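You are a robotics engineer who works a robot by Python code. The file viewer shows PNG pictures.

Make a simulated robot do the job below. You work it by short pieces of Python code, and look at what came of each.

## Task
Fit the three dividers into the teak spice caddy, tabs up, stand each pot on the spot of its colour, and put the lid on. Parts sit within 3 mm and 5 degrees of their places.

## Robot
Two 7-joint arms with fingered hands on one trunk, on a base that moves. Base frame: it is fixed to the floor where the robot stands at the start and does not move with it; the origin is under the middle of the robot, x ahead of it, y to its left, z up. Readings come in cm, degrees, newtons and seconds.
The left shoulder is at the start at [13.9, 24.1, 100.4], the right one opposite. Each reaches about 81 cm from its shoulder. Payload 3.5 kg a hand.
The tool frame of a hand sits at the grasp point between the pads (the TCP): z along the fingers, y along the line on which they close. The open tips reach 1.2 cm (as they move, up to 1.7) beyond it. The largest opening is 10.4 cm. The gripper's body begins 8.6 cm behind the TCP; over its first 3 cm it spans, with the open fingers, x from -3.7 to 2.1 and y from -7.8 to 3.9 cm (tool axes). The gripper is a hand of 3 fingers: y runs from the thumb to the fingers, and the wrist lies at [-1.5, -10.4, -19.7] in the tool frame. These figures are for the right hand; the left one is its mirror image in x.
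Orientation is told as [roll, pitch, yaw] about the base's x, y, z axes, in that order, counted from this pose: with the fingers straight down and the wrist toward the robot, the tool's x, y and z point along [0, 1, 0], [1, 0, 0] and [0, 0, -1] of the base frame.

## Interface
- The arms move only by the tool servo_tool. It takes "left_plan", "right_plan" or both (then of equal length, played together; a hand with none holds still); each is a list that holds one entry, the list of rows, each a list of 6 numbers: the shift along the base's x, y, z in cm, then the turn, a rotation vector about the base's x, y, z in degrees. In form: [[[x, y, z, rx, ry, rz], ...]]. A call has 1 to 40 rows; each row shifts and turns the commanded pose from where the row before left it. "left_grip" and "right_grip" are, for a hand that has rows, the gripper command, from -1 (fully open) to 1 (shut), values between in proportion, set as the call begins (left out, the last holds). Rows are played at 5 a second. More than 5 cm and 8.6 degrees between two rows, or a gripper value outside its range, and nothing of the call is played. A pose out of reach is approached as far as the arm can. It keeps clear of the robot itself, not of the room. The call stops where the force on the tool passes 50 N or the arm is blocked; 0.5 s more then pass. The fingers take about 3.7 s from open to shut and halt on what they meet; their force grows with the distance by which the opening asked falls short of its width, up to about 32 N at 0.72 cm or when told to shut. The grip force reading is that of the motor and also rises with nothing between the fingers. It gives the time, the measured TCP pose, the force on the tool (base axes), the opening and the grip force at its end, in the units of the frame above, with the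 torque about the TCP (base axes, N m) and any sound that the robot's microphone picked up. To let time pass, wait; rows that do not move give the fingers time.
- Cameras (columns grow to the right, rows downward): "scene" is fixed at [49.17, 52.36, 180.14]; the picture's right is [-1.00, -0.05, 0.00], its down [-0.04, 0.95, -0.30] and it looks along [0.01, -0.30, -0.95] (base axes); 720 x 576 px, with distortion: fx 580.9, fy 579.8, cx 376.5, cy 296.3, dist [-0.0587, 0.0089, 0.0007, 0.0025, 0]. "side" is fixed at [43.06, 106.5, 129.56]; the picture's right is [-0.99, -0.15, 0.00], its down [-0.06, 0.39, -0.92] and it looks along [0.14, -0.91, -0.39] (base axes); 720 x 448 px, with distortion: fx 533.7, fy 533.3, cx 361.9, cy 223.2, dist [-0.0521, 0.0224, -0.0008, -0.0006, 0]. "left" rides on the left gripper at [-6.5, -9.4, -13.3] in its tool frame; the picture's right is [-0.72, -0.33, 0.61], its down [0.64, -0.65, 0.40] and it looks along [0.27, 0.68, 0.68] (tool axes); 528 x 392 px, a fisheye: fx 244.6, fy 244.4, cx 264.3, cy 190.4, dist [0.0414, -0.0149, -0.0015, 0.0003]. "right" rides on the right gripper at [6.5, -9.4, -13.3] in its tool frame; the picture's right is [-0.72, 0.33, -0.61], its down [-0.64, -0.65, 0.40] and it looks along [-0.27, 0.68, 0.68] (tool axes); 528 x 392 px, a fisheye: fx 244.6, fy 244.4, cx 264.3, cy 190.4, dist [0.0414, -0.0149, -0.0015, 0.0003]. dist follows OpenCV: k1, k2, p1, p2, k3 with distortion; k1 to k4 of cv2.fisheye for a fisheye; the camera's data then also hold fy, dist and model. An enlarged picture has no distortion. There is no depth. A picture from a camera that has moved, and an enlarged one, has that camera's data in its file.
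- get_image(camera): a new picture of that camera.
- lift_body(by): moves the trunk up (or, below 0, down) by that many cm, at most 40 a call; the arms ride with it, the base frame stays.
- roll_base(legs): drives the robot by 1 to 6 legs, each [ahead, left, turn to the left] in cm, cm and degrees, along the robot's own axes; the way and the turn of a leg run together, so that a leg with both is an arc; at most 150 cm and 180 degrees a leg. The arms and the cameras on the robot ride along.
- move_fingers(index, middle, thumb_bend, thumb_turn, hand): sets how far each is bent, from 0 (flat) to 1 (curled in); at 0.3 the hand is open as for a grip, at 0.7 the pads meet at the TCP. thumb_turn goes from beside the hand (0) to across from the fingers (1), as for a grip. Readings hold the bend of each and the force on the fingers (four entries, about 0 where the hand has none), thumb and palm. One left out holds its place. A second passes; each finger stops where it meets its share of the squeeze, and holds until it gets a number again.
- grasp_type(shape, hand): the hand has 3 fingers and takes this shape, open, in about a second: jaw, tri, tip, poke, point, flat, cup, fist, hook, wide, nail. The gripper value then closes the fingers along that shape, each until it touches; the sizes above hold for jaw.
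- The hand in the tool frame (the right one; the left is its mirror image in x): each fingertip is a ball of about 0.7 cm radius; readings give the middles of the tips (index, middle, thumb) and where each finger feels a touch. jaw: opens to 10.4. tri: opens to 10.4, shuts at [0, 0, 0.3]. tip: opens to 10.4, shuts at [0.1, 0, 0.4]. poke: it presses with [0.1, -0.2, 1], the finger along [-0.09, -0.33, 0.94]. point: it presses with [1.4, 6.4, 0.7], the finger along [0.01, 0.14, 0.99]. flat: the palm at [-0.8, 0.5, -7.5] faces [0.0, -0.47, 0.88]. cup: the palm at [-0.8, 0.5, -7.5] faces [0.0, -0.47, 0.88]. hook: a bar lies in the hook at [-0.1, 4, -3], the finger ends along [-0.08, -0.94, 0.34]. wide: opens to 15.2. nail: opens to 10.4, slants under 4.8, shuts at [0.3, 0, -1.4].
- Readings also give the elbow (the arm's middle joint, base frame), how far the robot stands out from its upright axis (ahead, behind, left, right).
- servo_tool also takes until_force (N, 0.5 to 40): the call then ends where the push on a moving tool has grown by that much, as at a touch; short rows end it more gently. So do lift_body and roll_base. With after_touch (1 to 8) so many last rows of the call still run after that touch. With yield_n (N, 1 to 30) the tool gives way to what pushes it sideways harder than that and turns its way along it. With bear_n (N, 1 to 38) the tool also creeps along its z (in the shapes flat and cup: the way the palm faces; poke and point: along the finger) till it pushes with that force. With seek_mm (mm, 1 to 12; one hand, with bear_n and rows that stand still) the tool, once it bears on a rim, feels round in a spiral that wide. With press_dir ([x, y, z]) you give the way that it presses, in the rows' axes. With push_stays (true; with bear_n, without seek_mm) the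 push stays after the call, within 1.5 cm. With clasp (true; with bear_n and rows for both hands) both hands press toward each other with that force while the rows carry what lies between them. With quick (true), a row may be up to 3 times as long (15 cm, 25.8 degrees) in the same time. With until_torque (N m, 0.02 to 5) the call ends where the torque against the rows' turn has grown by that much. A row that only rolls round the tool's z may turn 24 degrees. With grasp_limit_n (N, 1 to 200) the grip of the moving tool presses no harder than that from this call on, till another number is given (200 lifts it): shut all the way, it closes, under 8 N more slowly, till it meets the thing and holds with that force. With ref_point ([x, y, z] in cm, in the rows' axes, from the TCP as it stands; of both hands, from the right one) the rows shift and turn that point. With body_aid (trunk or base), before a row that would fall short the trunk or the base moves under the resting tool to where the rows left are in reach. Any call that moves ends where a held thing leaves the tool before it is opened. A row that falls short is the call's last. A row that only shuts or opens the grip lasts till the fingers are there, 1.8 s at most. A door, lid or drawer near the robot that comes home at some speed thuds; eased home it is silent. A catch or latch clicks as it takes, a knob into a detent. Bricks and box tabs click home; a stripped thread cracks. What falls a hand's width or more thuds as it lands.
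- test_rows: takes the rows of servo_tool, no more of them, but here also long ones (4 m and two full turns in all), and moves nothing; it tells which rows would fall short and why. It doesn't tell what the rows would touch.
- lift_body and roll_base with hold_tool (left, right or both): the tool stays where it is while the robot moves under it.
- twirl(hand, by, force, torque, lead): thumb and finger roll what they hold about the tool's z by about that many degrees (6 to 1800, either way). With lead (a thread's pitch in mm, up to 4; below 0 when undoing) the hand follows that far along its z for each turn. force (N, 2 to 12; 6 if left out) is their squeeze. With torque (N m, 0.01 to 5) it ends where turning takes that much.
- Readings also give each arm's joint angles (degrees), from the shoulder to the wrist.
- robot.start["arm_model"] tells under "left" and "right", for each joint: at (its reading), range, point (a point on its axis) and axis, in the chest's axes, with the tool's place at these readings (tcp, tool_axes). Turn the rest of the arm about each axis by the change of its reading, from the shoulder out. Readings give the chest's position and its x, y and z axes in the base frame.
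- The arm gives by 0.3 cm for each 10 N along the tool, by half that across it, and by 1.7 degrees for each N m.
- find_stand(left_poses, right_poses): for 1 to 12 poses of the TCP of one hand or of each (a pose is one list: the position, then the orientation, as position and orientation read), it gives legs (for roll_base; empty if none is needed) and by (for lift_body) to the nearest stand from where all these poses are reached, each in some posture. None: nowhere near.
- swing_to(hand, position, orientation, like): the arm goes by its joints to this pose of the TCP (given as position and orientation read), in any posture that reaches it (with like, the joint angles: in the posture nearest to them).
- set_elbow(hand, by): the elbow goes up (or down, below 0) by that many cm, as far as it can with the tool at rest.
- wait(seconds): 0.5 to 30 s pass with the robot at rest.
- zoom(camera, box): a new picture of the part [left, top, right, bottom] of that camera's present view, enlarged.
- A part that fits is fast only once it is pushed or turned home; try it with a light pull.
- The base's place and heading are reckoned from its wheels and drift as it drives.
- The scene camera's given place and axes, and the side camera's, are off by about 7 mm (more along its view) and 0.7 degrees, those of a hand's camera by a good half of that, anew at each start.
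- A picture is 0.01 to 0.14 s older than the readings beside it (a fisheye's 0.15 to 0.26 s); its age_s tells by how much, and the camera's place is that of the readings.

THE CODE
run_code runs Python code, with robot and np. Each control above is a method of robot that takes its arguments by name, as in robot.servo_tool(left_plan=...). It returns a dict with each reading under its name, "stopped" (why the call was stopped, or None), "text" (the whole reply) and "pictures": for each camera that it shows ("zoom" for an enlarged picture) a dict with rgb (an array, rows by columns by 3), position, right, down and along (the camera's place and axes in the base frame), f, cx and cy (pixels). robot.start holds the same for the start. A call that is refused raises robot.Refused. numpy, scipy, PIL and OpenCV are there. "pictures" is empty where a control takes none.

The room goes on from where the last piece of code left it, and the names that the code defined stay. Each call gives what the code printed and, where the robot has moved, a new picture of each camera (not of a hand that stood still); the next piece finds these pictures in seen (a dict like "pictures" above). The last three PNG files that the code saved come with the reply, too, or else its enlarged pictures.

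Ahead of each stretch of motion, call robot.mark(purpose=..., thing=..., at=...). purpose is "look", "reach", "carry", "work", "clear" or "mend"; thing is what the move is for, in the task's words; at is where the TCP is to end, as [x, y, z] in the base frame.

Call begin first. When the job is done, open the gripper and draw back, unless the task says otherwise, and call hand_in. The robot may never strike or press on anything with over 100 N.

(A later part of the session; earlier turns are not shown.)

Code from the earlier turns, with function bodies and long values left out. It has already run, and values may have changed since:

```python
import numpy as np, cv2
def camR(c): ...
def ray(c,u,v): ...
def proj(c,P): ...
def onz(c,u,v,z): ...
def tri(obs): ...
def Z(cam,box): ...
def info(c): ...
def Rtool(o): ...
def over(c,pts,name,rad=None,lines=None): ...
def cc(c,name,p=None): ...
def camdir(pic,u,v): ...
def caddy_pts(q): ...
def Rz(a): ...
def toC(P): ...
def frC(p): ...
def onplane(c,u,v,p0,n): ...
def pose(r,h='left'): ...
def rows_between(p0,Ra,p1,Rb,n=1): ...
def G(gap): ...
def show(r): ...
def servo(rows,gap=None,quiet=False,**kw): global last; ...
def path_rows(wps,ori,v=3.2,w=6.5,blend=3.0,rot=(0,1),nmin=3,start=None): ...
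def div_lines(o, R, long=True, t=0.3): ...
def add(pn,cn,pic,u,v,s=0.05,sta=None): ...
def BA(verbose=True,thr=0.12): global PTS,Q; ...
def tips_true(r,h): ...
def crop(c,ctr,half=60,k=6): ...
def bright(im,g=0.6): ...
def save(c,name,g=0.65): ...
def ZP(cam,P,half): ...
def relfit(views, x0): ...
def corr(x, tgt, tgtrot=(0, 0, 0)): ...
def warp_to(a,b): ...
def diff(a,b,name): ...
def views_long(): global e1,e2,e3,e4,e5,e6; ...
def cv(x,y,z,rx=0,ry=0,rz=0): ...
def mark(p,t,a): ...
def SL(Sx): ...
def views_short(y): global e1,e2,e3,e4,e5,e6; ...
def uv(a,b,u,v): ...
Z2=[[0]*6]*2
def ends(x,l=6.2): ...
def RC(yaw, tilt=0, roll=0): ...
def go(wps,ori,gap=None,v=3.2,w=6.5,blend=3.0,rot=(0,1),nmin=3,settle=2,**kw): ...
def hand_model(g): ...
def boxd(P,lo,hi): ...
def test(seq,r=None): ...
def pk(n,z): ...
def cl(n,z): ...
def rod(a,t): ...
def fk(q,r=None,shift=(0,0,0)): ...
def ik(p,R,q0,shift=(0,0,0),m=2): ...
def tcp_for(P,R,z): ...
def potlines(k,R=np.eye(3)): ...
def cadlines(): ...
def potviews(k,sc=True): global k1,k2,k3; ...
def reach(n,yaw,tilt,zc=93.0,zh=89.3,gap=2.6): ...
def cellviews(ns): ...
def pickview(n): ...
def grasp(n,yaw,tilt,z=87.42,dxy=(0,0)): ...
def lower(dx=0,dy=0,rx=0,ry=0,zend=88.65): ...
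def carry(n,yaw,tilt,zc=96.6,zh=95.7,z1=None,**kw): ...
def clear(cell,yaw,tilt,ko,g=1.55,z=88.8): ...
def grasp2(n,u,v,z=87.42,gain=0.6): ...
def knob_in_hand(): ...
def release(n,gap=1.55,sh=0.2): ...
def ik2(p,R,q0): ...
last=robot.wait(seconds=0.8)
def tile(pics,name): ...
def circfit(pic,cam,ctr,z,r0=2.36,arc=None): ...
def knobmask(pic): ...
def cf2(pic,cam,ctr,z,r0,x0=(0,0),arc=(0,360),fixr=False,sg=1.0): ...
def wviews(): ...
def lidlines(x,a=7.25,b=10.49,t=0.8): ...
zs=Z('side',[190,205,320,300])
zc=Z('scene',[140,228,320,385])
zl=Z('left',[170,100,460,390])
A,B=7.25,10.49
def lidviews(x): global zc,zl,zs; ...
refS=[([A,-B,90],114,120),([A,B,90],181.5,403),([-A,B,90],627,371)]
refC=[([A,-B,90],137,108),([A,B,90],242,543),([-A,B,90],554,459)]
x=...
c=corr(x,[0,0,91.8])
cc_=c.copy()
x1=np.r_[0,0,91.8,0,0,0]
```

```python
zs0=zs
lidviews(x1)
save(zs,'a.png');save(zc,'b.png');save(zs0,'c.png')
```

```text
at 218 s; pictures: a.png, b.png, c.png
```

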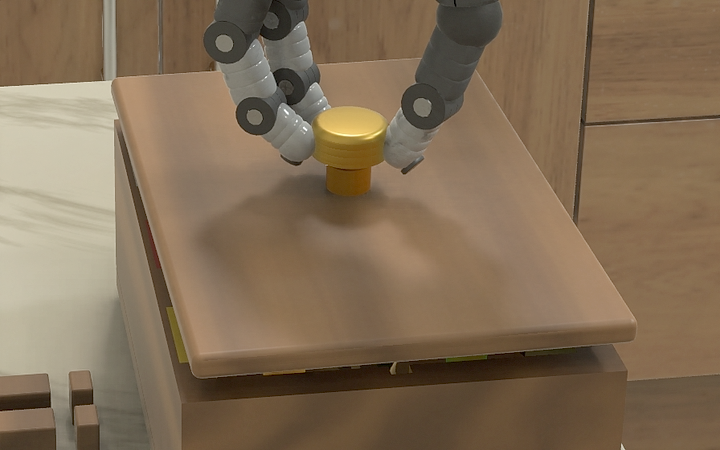

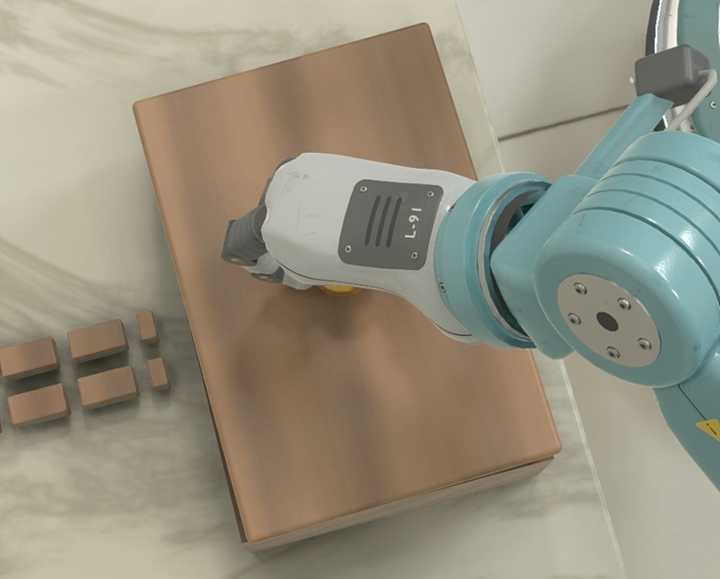

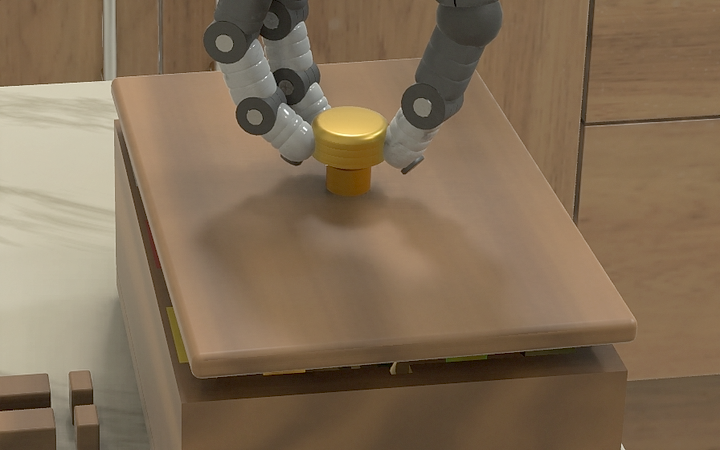

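```python
x=relfit([(zs,'side',refS,[([A,-B,0],111,79),([-A,-B,0],470,57),([-A,B,0],638,319),([A,B,0],191,356),([-A,B,-.8],636,341),([A,B,-.8],193,378),([0,0,2.45],351,122)]),
          (zc,'scene',refC,[([A,-B,0],132,102),([-A,-B,0],427,21.5),([-A,B,0],563,451),([A,B,0],247,542)])],x1)
c=corr(x,[0,0,91.5]); print(c)
```

```text
side ref shift [-0.   -0.01  0.01]
scene ref shift [-0.01 -0.04  0.01]
pose [-0.086, 0.068, 91.892, -0.119, 0.077, 1.122] res [0.03 0.11 0.01 0.05 0.02 0.04 0.12 0.06 0.08 0.03 0.07]
[ 0.1  -0.04 -0.39  0.14 -0.04 -1.12]
at 218 s; pictures: none, as the robot has not moved
```

```python
c1=np.array([0.06,-0.03,-0.3,0.1,0,-0.95])
servo([c1*w for w in(0.35,0.4,0.25)]+[[0,0,-0.15,0,0,0]]*8,until_force=3.0)
x1=np.r_[0,0,90.8,0,0,0]; lidviews(x1); save(zs,'c.png')
```

```text
t 220.2 stopped: stopped in row 9 (left hand): the force on the tool changed by as much as was asked; the commanded pose now lies on the row's line, as far along as the tool got
  position [48.77, 33.73, 93.19]
  orientation [1.3, -3.0, -12.7]
  wrist_force [-0.1, -0.4, -2.6]
  wrist_torque [-0.01, 0.02, -0.05]
  finger_gap 1.98
  finger_force 18.3
  fingertips [[-0.53, 1.65, 0.37], [1.08, 1.76, 0.4], [0.01, -1.8, 0.33]]
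  finger forces [10.3, 7.4, 0.0, 0.1, 15.4, 0.1]
  joint angles [-22.3, 93.1, 67.6, 130.0, 86.9, -74.3, 32.0]
  elbow [17.68, 53.76, 103.03]
 + left_touch [[-0.39, 1.31, 0.37], [0.88, 1.31, 0.39], [-0.01, -1.32, 0.3]]
 + left joints allow a turn about the tool's z of [200.0, -140.0]
 + stopped in row 9 (left hand) the force on the tool changed by as much as was asked; the commanded pose now lies on the row's line, as far along as the tool got
at 220 s; pictures: scene, left, side, a.png, b.png, c.png
```

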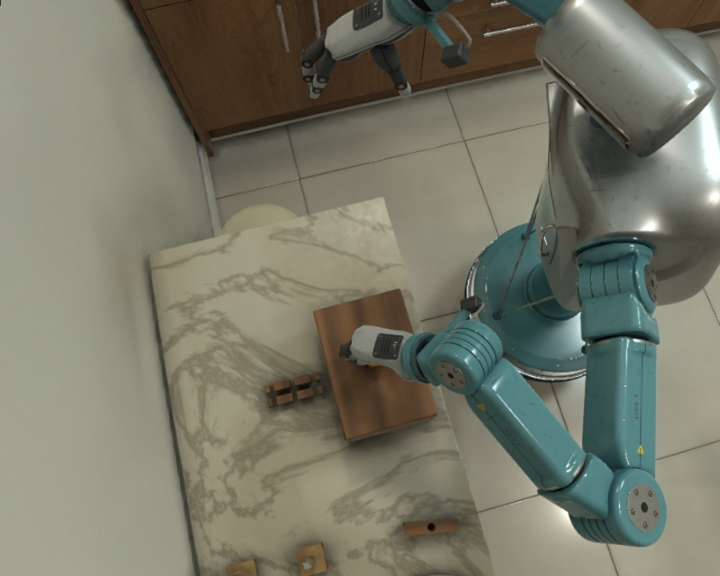

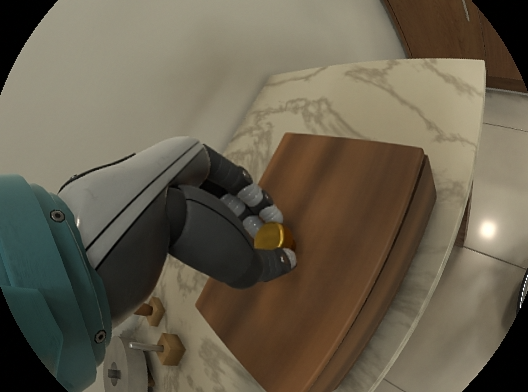

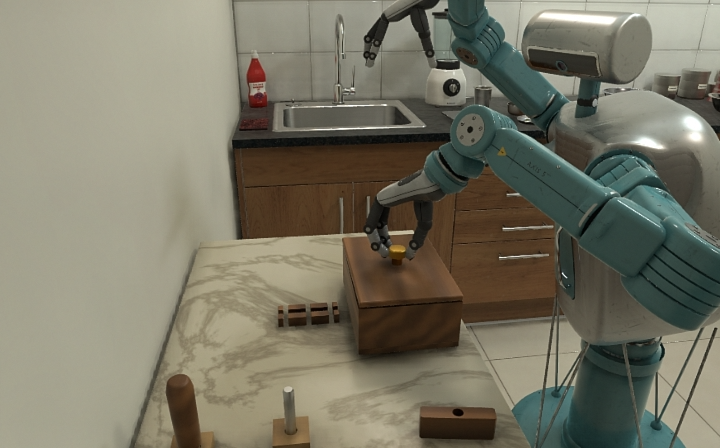

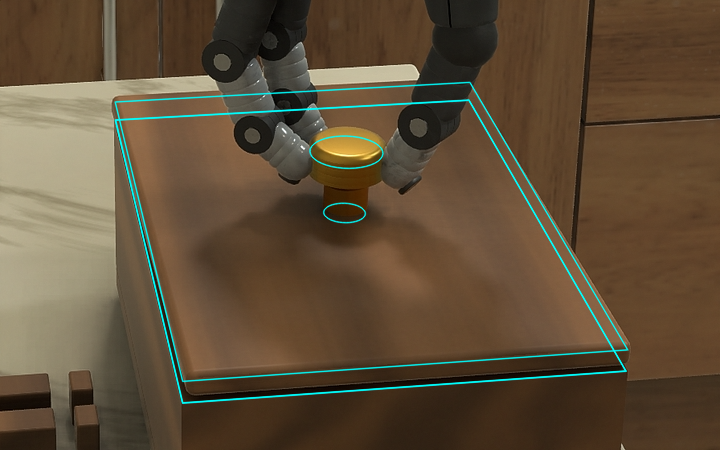

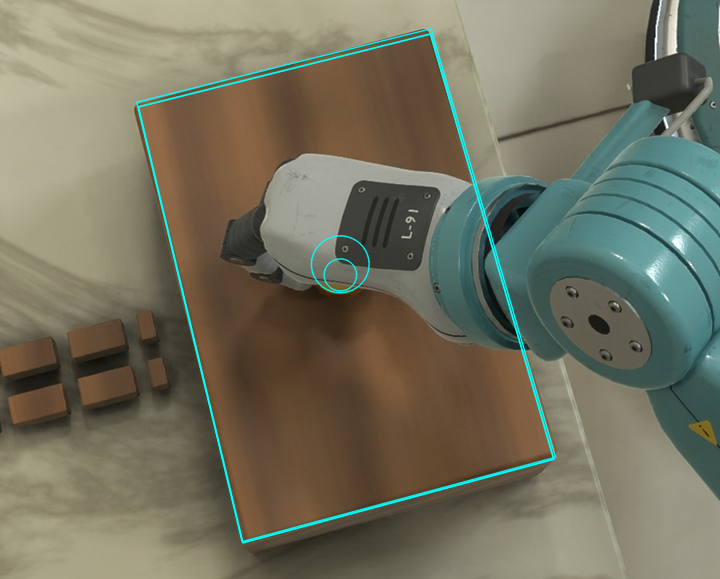

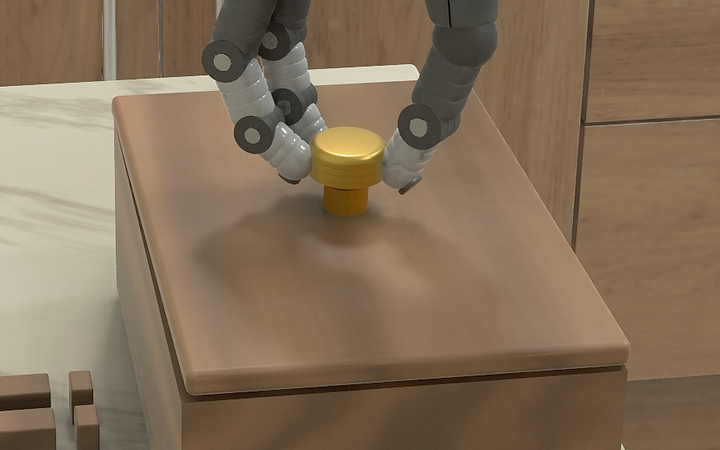

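```python
p,_=pose(last); mark('work','lid',[p[0],p[1],92.8])
servo([[0,0,-0.12,0,0,0]]*4+Z2+[[0]*6],until_force=14)
lidviews(x1); save(zs,'c.png')
```

```text
t 221.8 stopped: None
  position [48.78, 33.58, 93.07]
  orientation [1.1, -3.2, -12.8]
  wrist_force [0.6, 2.3, 3.9]
  wrist_torque [-0.03, 0.02, -0.01]
  finger_gap 1.98
  finger_force 18.4
  fingertips [[-0.53, 1.65, 0.37], [1.08, 1.76, 0.4], [0.01, -1.8, 0.33]]
  finger forces [10.0, 8.0, 0.0, 0.0, 16.8, 0.0]
  joint angles [-22.5, 93.0, 67.2, 130.2, 86.3, -73.8, 32.3]
  elbow [17.6, 53.99, 102.8]
 + left_mean force [-0.36, 1.84, 3.41]
 + left_touch [[-0.41, 1.28, 0.26], [0.86, 1.22, 0.48], [0.11, -1.34, 0.34]]
 + right_mean force [-0.26, -0.11, 0.14]
 + left joints allow a turn about the tool's z of [200.0, -140.0]
at 222 s; pictures: scene, side, a.png, b.png, c.png
```

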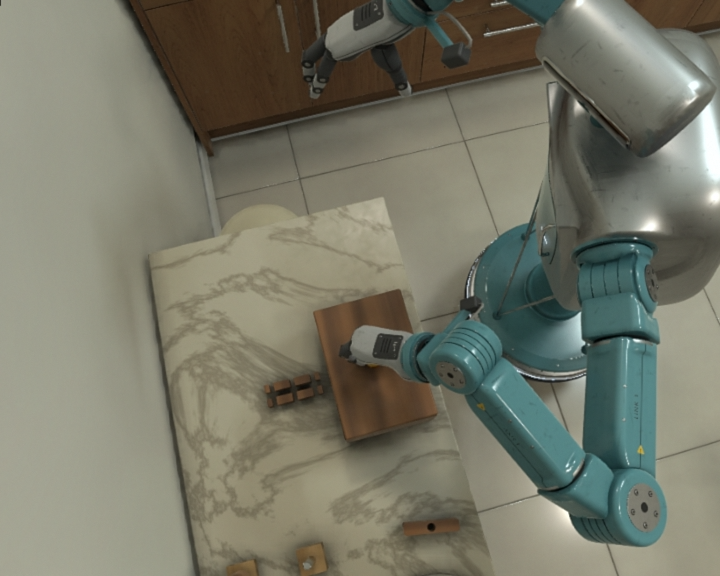

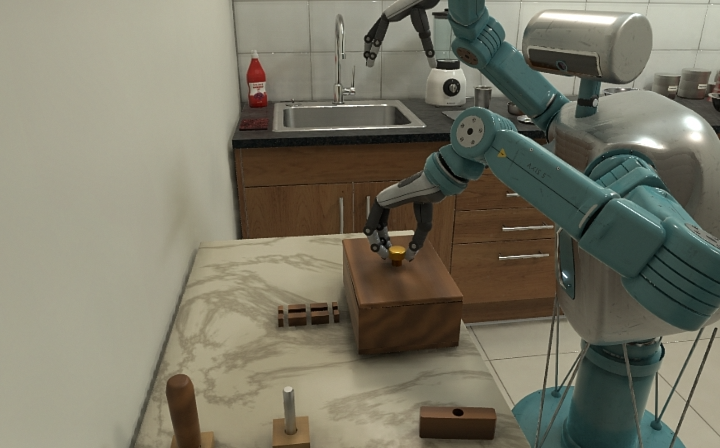

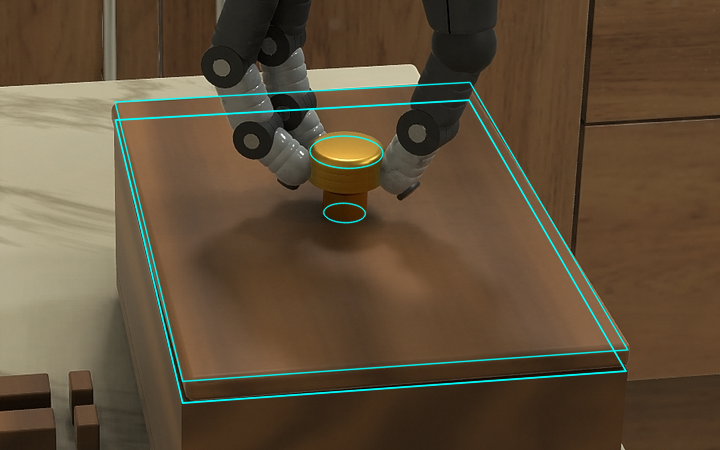

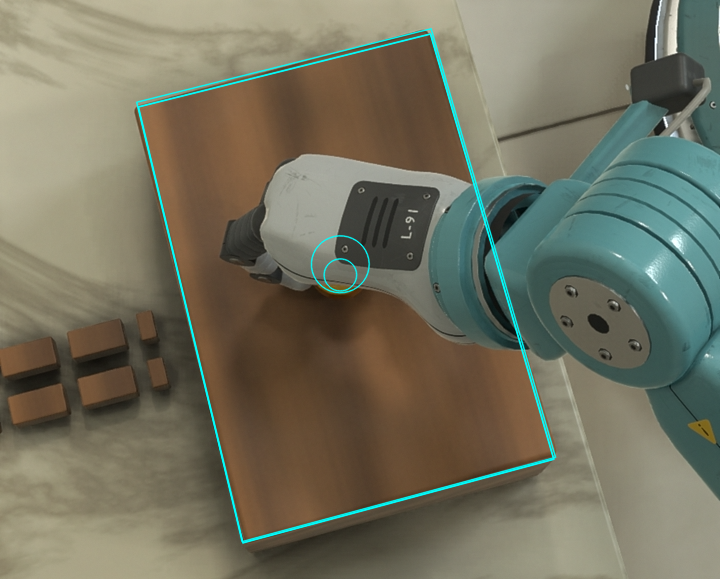

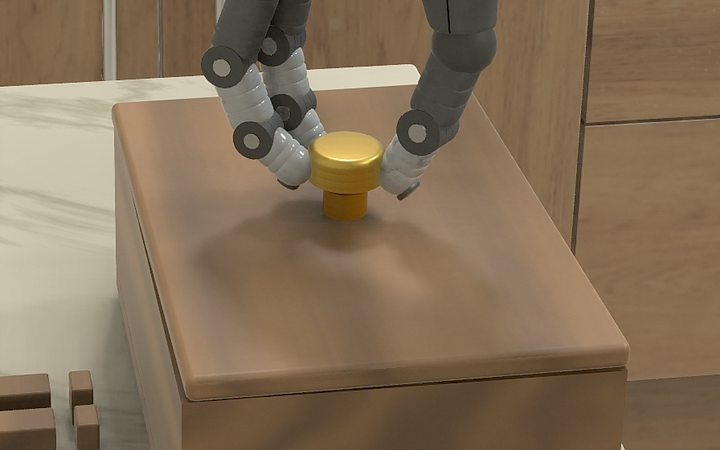

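```python
z1=Z('side',[335,232,405,312]); save(z1,'a.png')
z2=Z('side',[400,275,470,319]); save(z2,'b.png')
z3=Z('left',[290,130,470,390]); save(z3,'c.png')
```

```text
at 222 s; pictures: a.png, b.png, c.png
```

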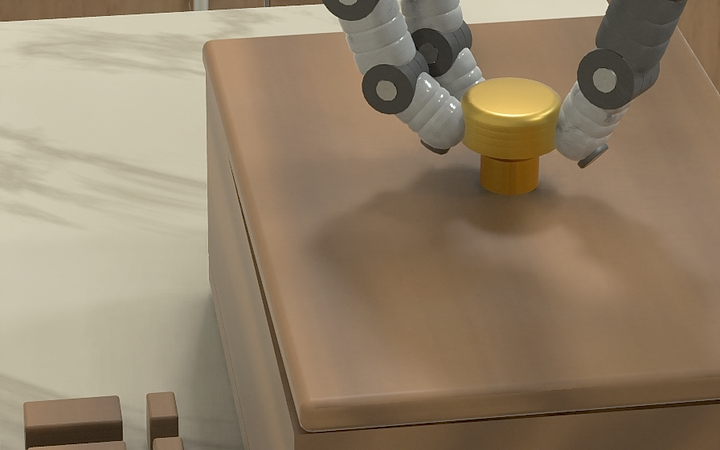

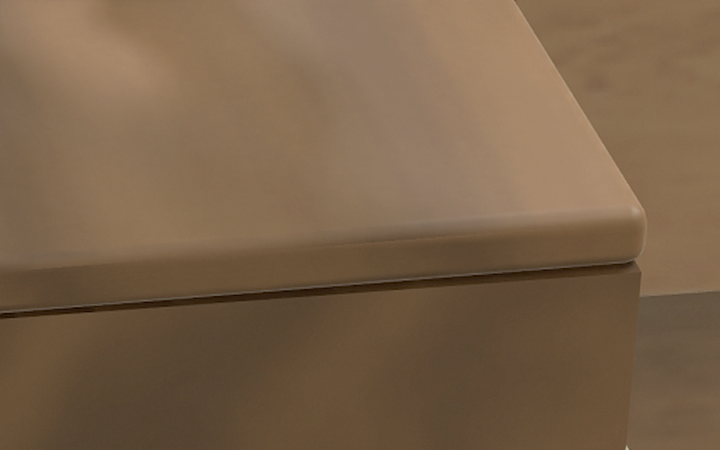

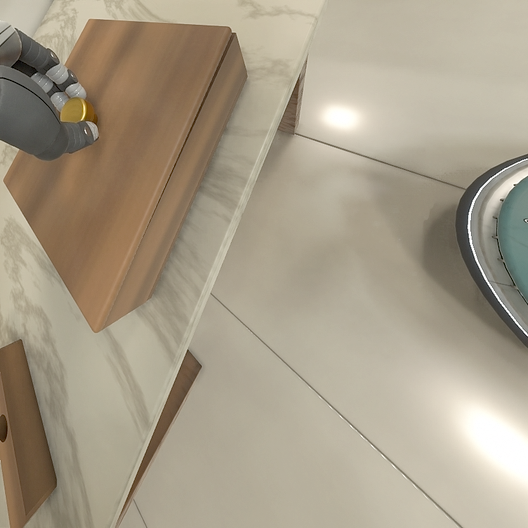

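```python
servo([[0,0.03,-0.15,0,0,-0.1],[0,0.02,-0.15,0,0,-0.1],[0,0,-0.12,0,0,0]]+Z2,until_force=18)
print(last['text'][:900])
lidviews(x1); save(zs,'c.png')
```

```text
t 223.0 stopped: None
  position [48.78, 33.59, 93.03]
  orientation [1.1, -3.3, -12.7]
  wrist_force [-0.6, 1.3, 9.4]
  wrist_torque [0.0, 0.06, -0.06]
  finger_gap 1.98
  finger_force 17.9
  fingertips [[-0.53, 1.65, 0.37], [1.08, 1.76, 0.4], [0.01, -1.8, 0.33]]
  finger forces [10.8, 8.3, 0.0, 0.0, 17.9, 0.1]
  joint angles [-22.5, 92.7, 67.1, 130.4, 86.1, -73.6, 32.2]
  elbow [17.48, 54.15, 102.76]
 + left_mean force [-0.89, 0.58, 9.52]
 + left_touch [[-0.43, 1.25, 0.32], [0.86, 1.3, 0.24], [0.05, -1.3, 0.29]]
 + right_mean force [0.26, -0.26, 0.01]
 + left joints allow a turn about the tool's z of [200.0, -140.0]
time_s: 223.0
left_position: [48.78, 33.59, 93.03]
left_orientation: [1.1, -3.3, -12.7]
left_wrist_force: [-0.6, 1.3, 9.4]
left_mean force: [-0.89, 0.58, 9.52]
left_wrist_torque: [0.0, 0.06, -0.06]
left_finger_gap: 1.98
left_finger_force: 17.9
left_shape: jaw
left_bend: [0.63, 0.62, 0.62, 1.0]
left_finger forces: [10.8, 8.3, 0.0, 0.0, 17.9, 0.1]
left_fingertips: [[-0.53, 1.65, 0.37], [1.08, 1.76, 0.4], [0.01, -1.8, 0.33]]
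left_touch: [[-0.43, 1.25, 0.32], [0.86, 1.3, 0.24], [0.05, -1.3, 0.29]]
left_joint angles: [-22.5, 92.7, 67.1, 130.4, 86.1, -73.6, 32.2]
left_elbow: [17.48, 54.15, 102.76]
right_position: [51.78, 3.4, 117.42]
right_orientation: [0.1, 0.0, 0.0]
right_wrist_force: [0.2, 1.2, 0.5]
right_mean force: [0.26, -0.26, 0.01]
right_wrist_torque: [-0.01, 0.01, -0.02]
right_finger_gap: 10.37
right_finger_force: 0.0
right_shape: jaw
right_bend: [0.3, 0.3, 0.3, 0.97]
right_finger for
at 223 s; pictures: scene, side, a.png, b.png, c.png
```

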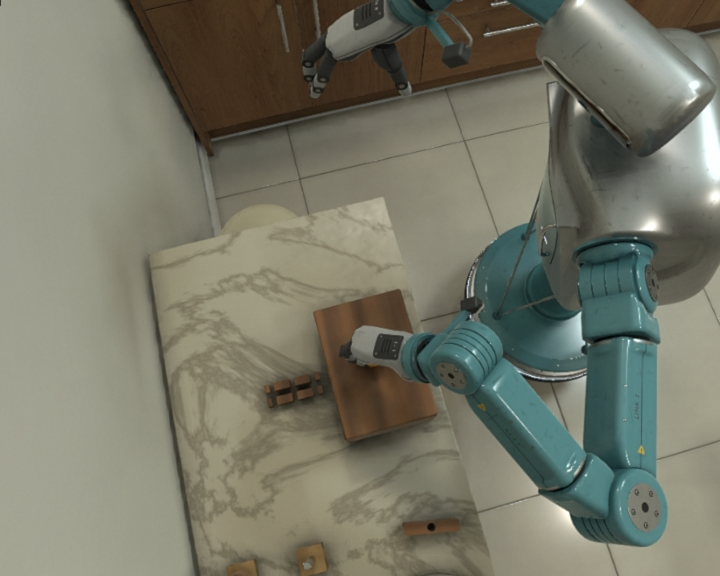

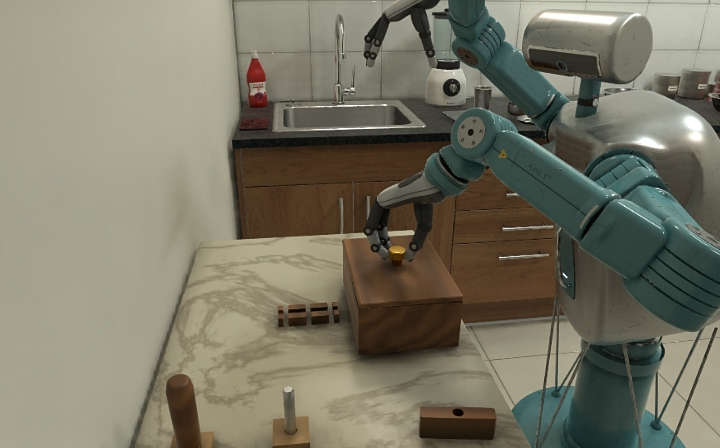

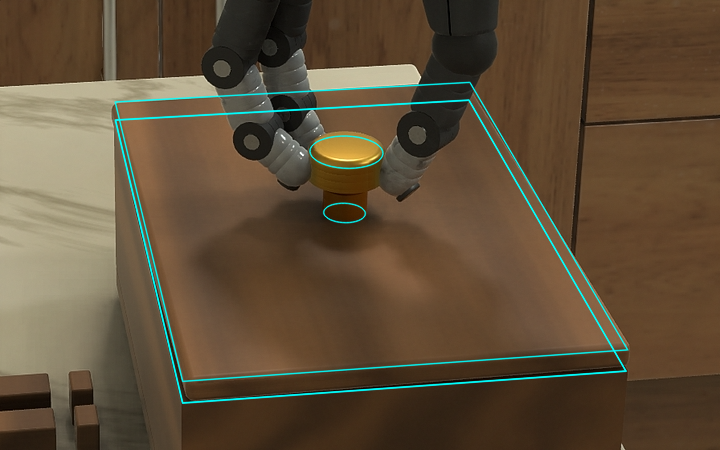

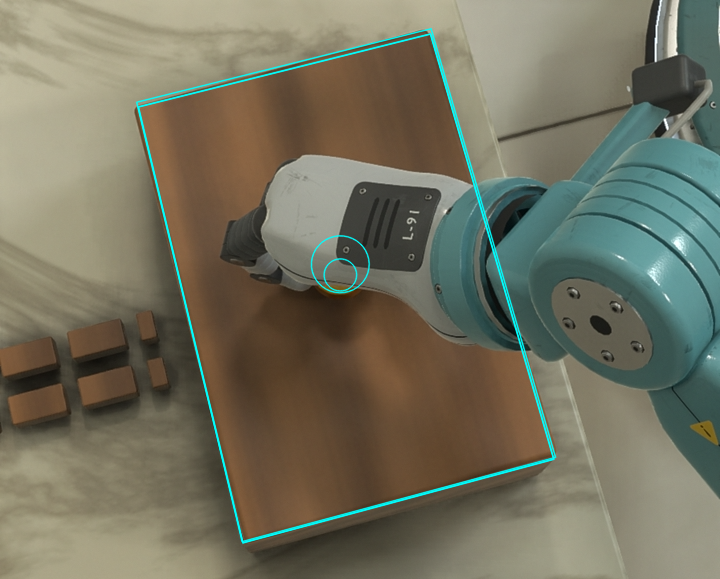

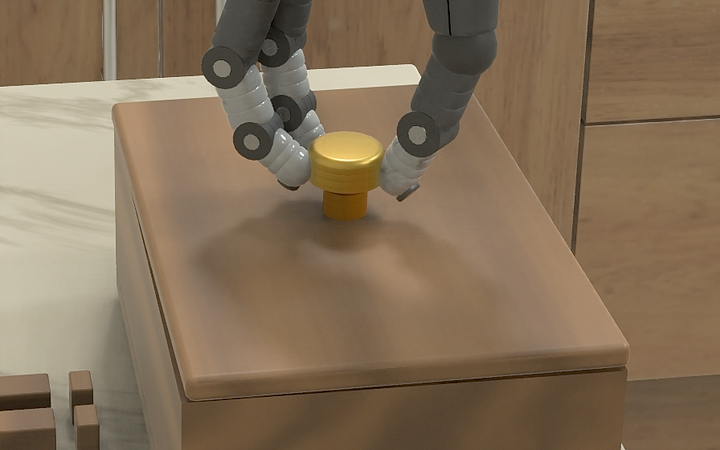

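```python
p,Rn=pose(last); end=np.array([p[0]-3.0,p[1]-3.0,108.0]); mark('clear','lid',end)
servo([[0,0,0.3,0,0,0],[0,0,0.22,0,0,0]],quiet=True); print(last['left_wrist_force'],last['left_position'])
servo([[0]*6]*3,gap=4.6)
```

```text
[0.4, -1.3, 0.9] [48.78, 33.6, 93.09]
t 225.4 stopped: None
  position [48.78, 33.69, 92.86]
  orientation [1.2, -3.1, -12.6]
  wrist_force [0.4, 0.5, 0.7]
  wrist_torque [-0.03, 0.03, 0.0]
  finger_gap 4.41
  finger_force 0.1
  fingertips [[-0.57, 3.0, 0.42], [0.97, 3.05, 0.37], [0.01, -3.12, 0.32]]
  finger forces [0.0, 0.0, 0.0, 0.1, 0.0, 0.0]
  joint angles [-22.4, 92.9, 67.0, 130.3, 86.3, -73.8, 32.2]
  elbow [17.83, 54.17, 102.8]
 + left_mean force [0.18, -0.25, 0.6]
 + right_mean force [0.09, -0.26, -0.08]
 + left joints allow a turn about the tool's z of [200.0, -140.0]
at 225 s; pictures: scene, left, side
```

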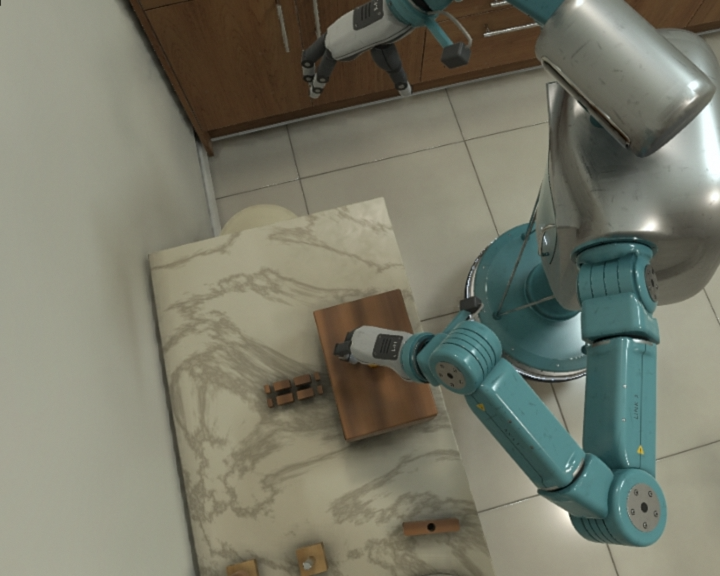

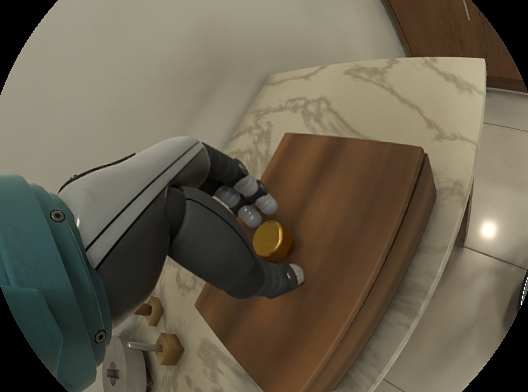

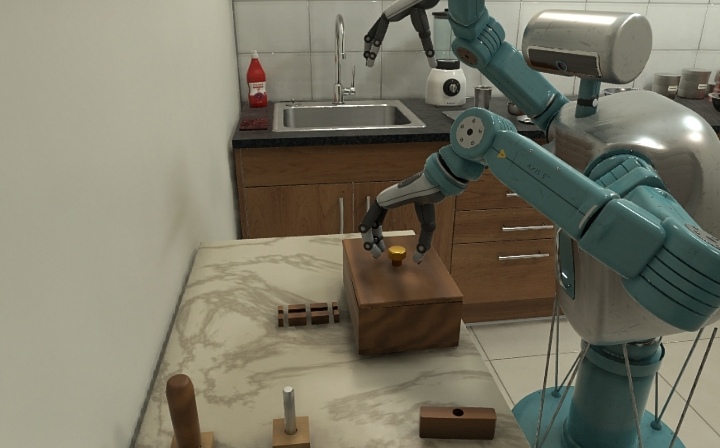

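```python
p,Rn=pose(last)
rows=list(path_rows([[p[0],p[1],98.5],end],Rn,v=2.5,blend=3))+Z2
t=robot.test_rows(left_plan=[[[float(x) for x in r] for r in rows]]);print(t['text'])
if t['text'].startswith('every row'):
    mark('clear','lid',end)
    servo(rows,left_grip=-1)
    lidviews(x1); save(zs,'c.png')
```

```text
every row is in reach
left fingertips at the last pose, as now bent (base frame): [[48.6, 29.3, 107.7], [49.0, 31.0, 107.8], [42.8, 31.3, 107.5]]
t 227.9 stopped: None
  position [45.88, 30.61, 108.05]
  orientation [1.2, -3.1, -12.6]
  wrist_force [-0.1, 0.4, -1.2]
  wrist_torque [0.04, 0.02, 0.0]
  finger_gap 9.81
  finger_force 0.1
  fingertips [[-0.53, 5.92, 0.28], [1.02, 5.88, 0.37], [-0.05, -6.01, 0.16]]
  finger forces [0.0, 0.0, 0.0, 0.1, 0.1, 0.0]
  joint angles [-8.5, 108.6, 78.2, 116.4, 105.6, -90.3, 34.5]
  elbow [20.12, 51.66, 110.8]
 + left_mean force [0.06, -0.12, 0.26]
 + right_mean force [-0.16, 0.1, -0.16]
 + left joints allow a turn about the tool's z of [110.0, -100.0]
at 228 s; pictures: scene, left, side, a.png, b.png, c.png
```

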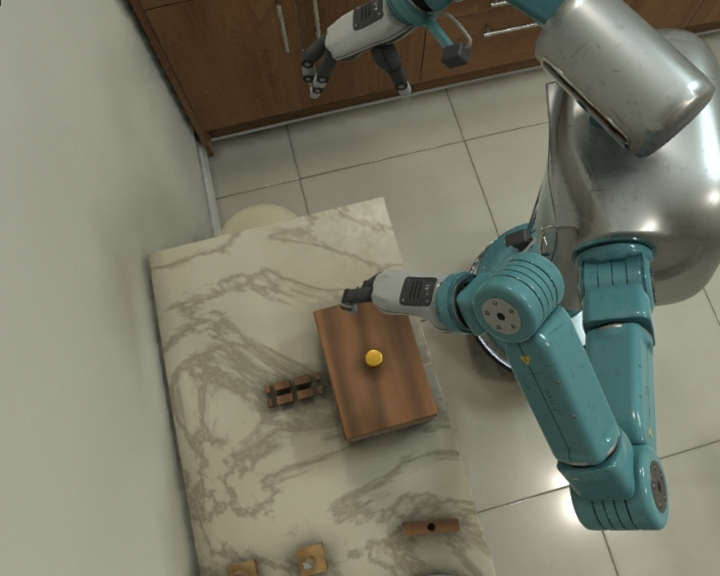

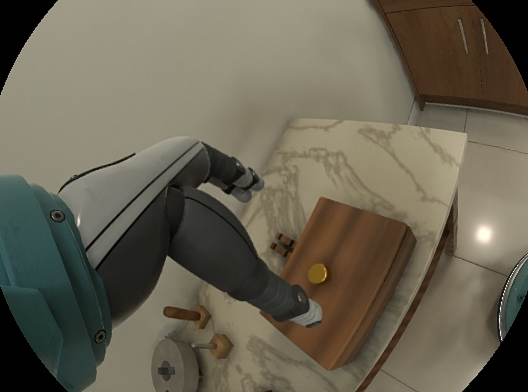

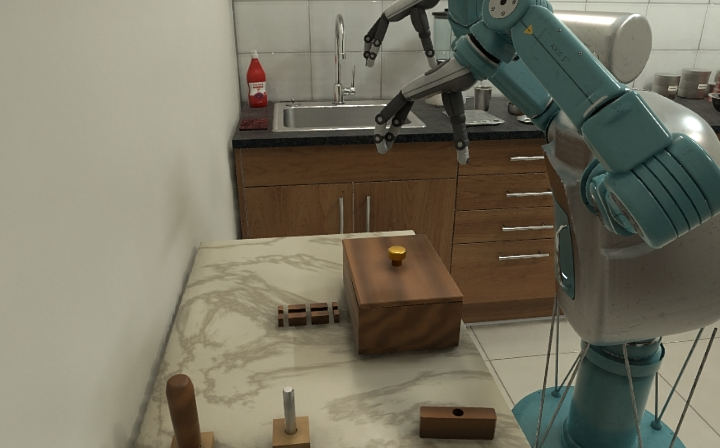

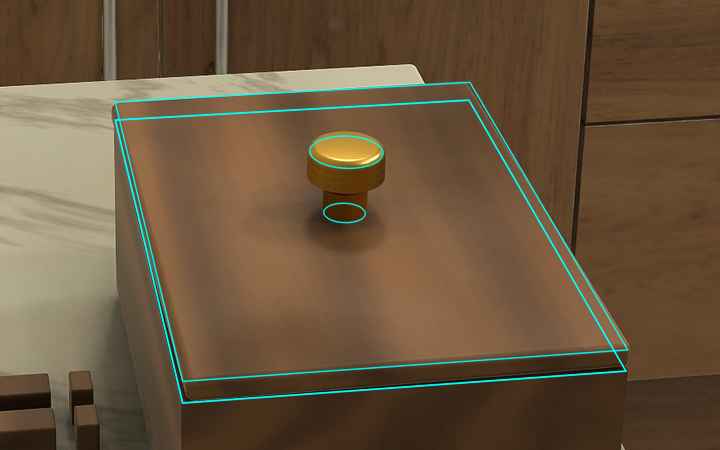

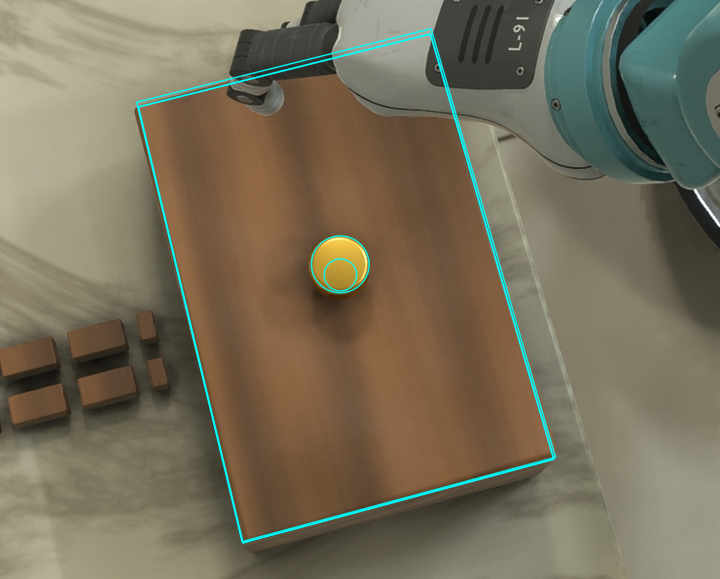

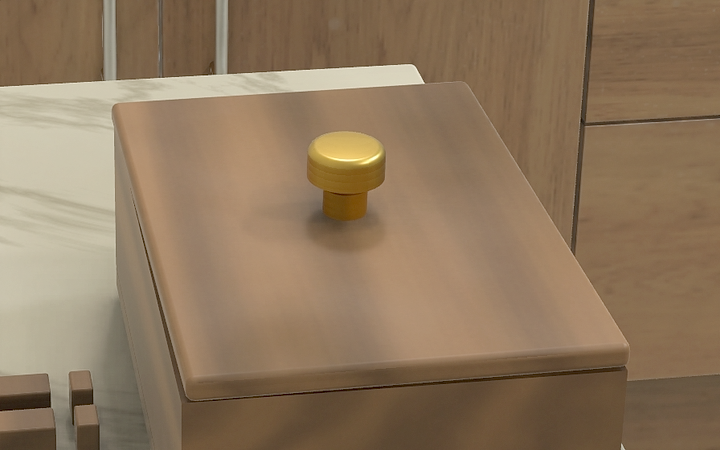

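```python
x=relfit([(zs,'side',refS,[([A,-B,0],112,104),([-A,-B,0],466,81.5),([-A,B,0],631,346),([A,B,0],186,381),([-A,B,-.8],629,368),([A,B,-.8],187,403),([0,0,2.55],346,148)]),
          (zc,'scene',refC,[([A,-B,0],134,105),([-A,B,0],556,457),([A,B,0],244,543),([0,0,2.55],339.5,264.5)])],x1)
```

```text
side ref shift [-0.   -0.01  0.01]
scene ref shift [-0.01 -0.04  0.01]
pose [0.003, 0.034, 90.841, 0.231, 0.147, 0.589] res [0.02 0.02 0.03 0.01 0.03 0.03 0.02 0.02 0.07 0.03 0.  ]
at 228 s; pictures: none, as the robot has not moved
```

Request:
hand_in()

```text
Handed in.
```

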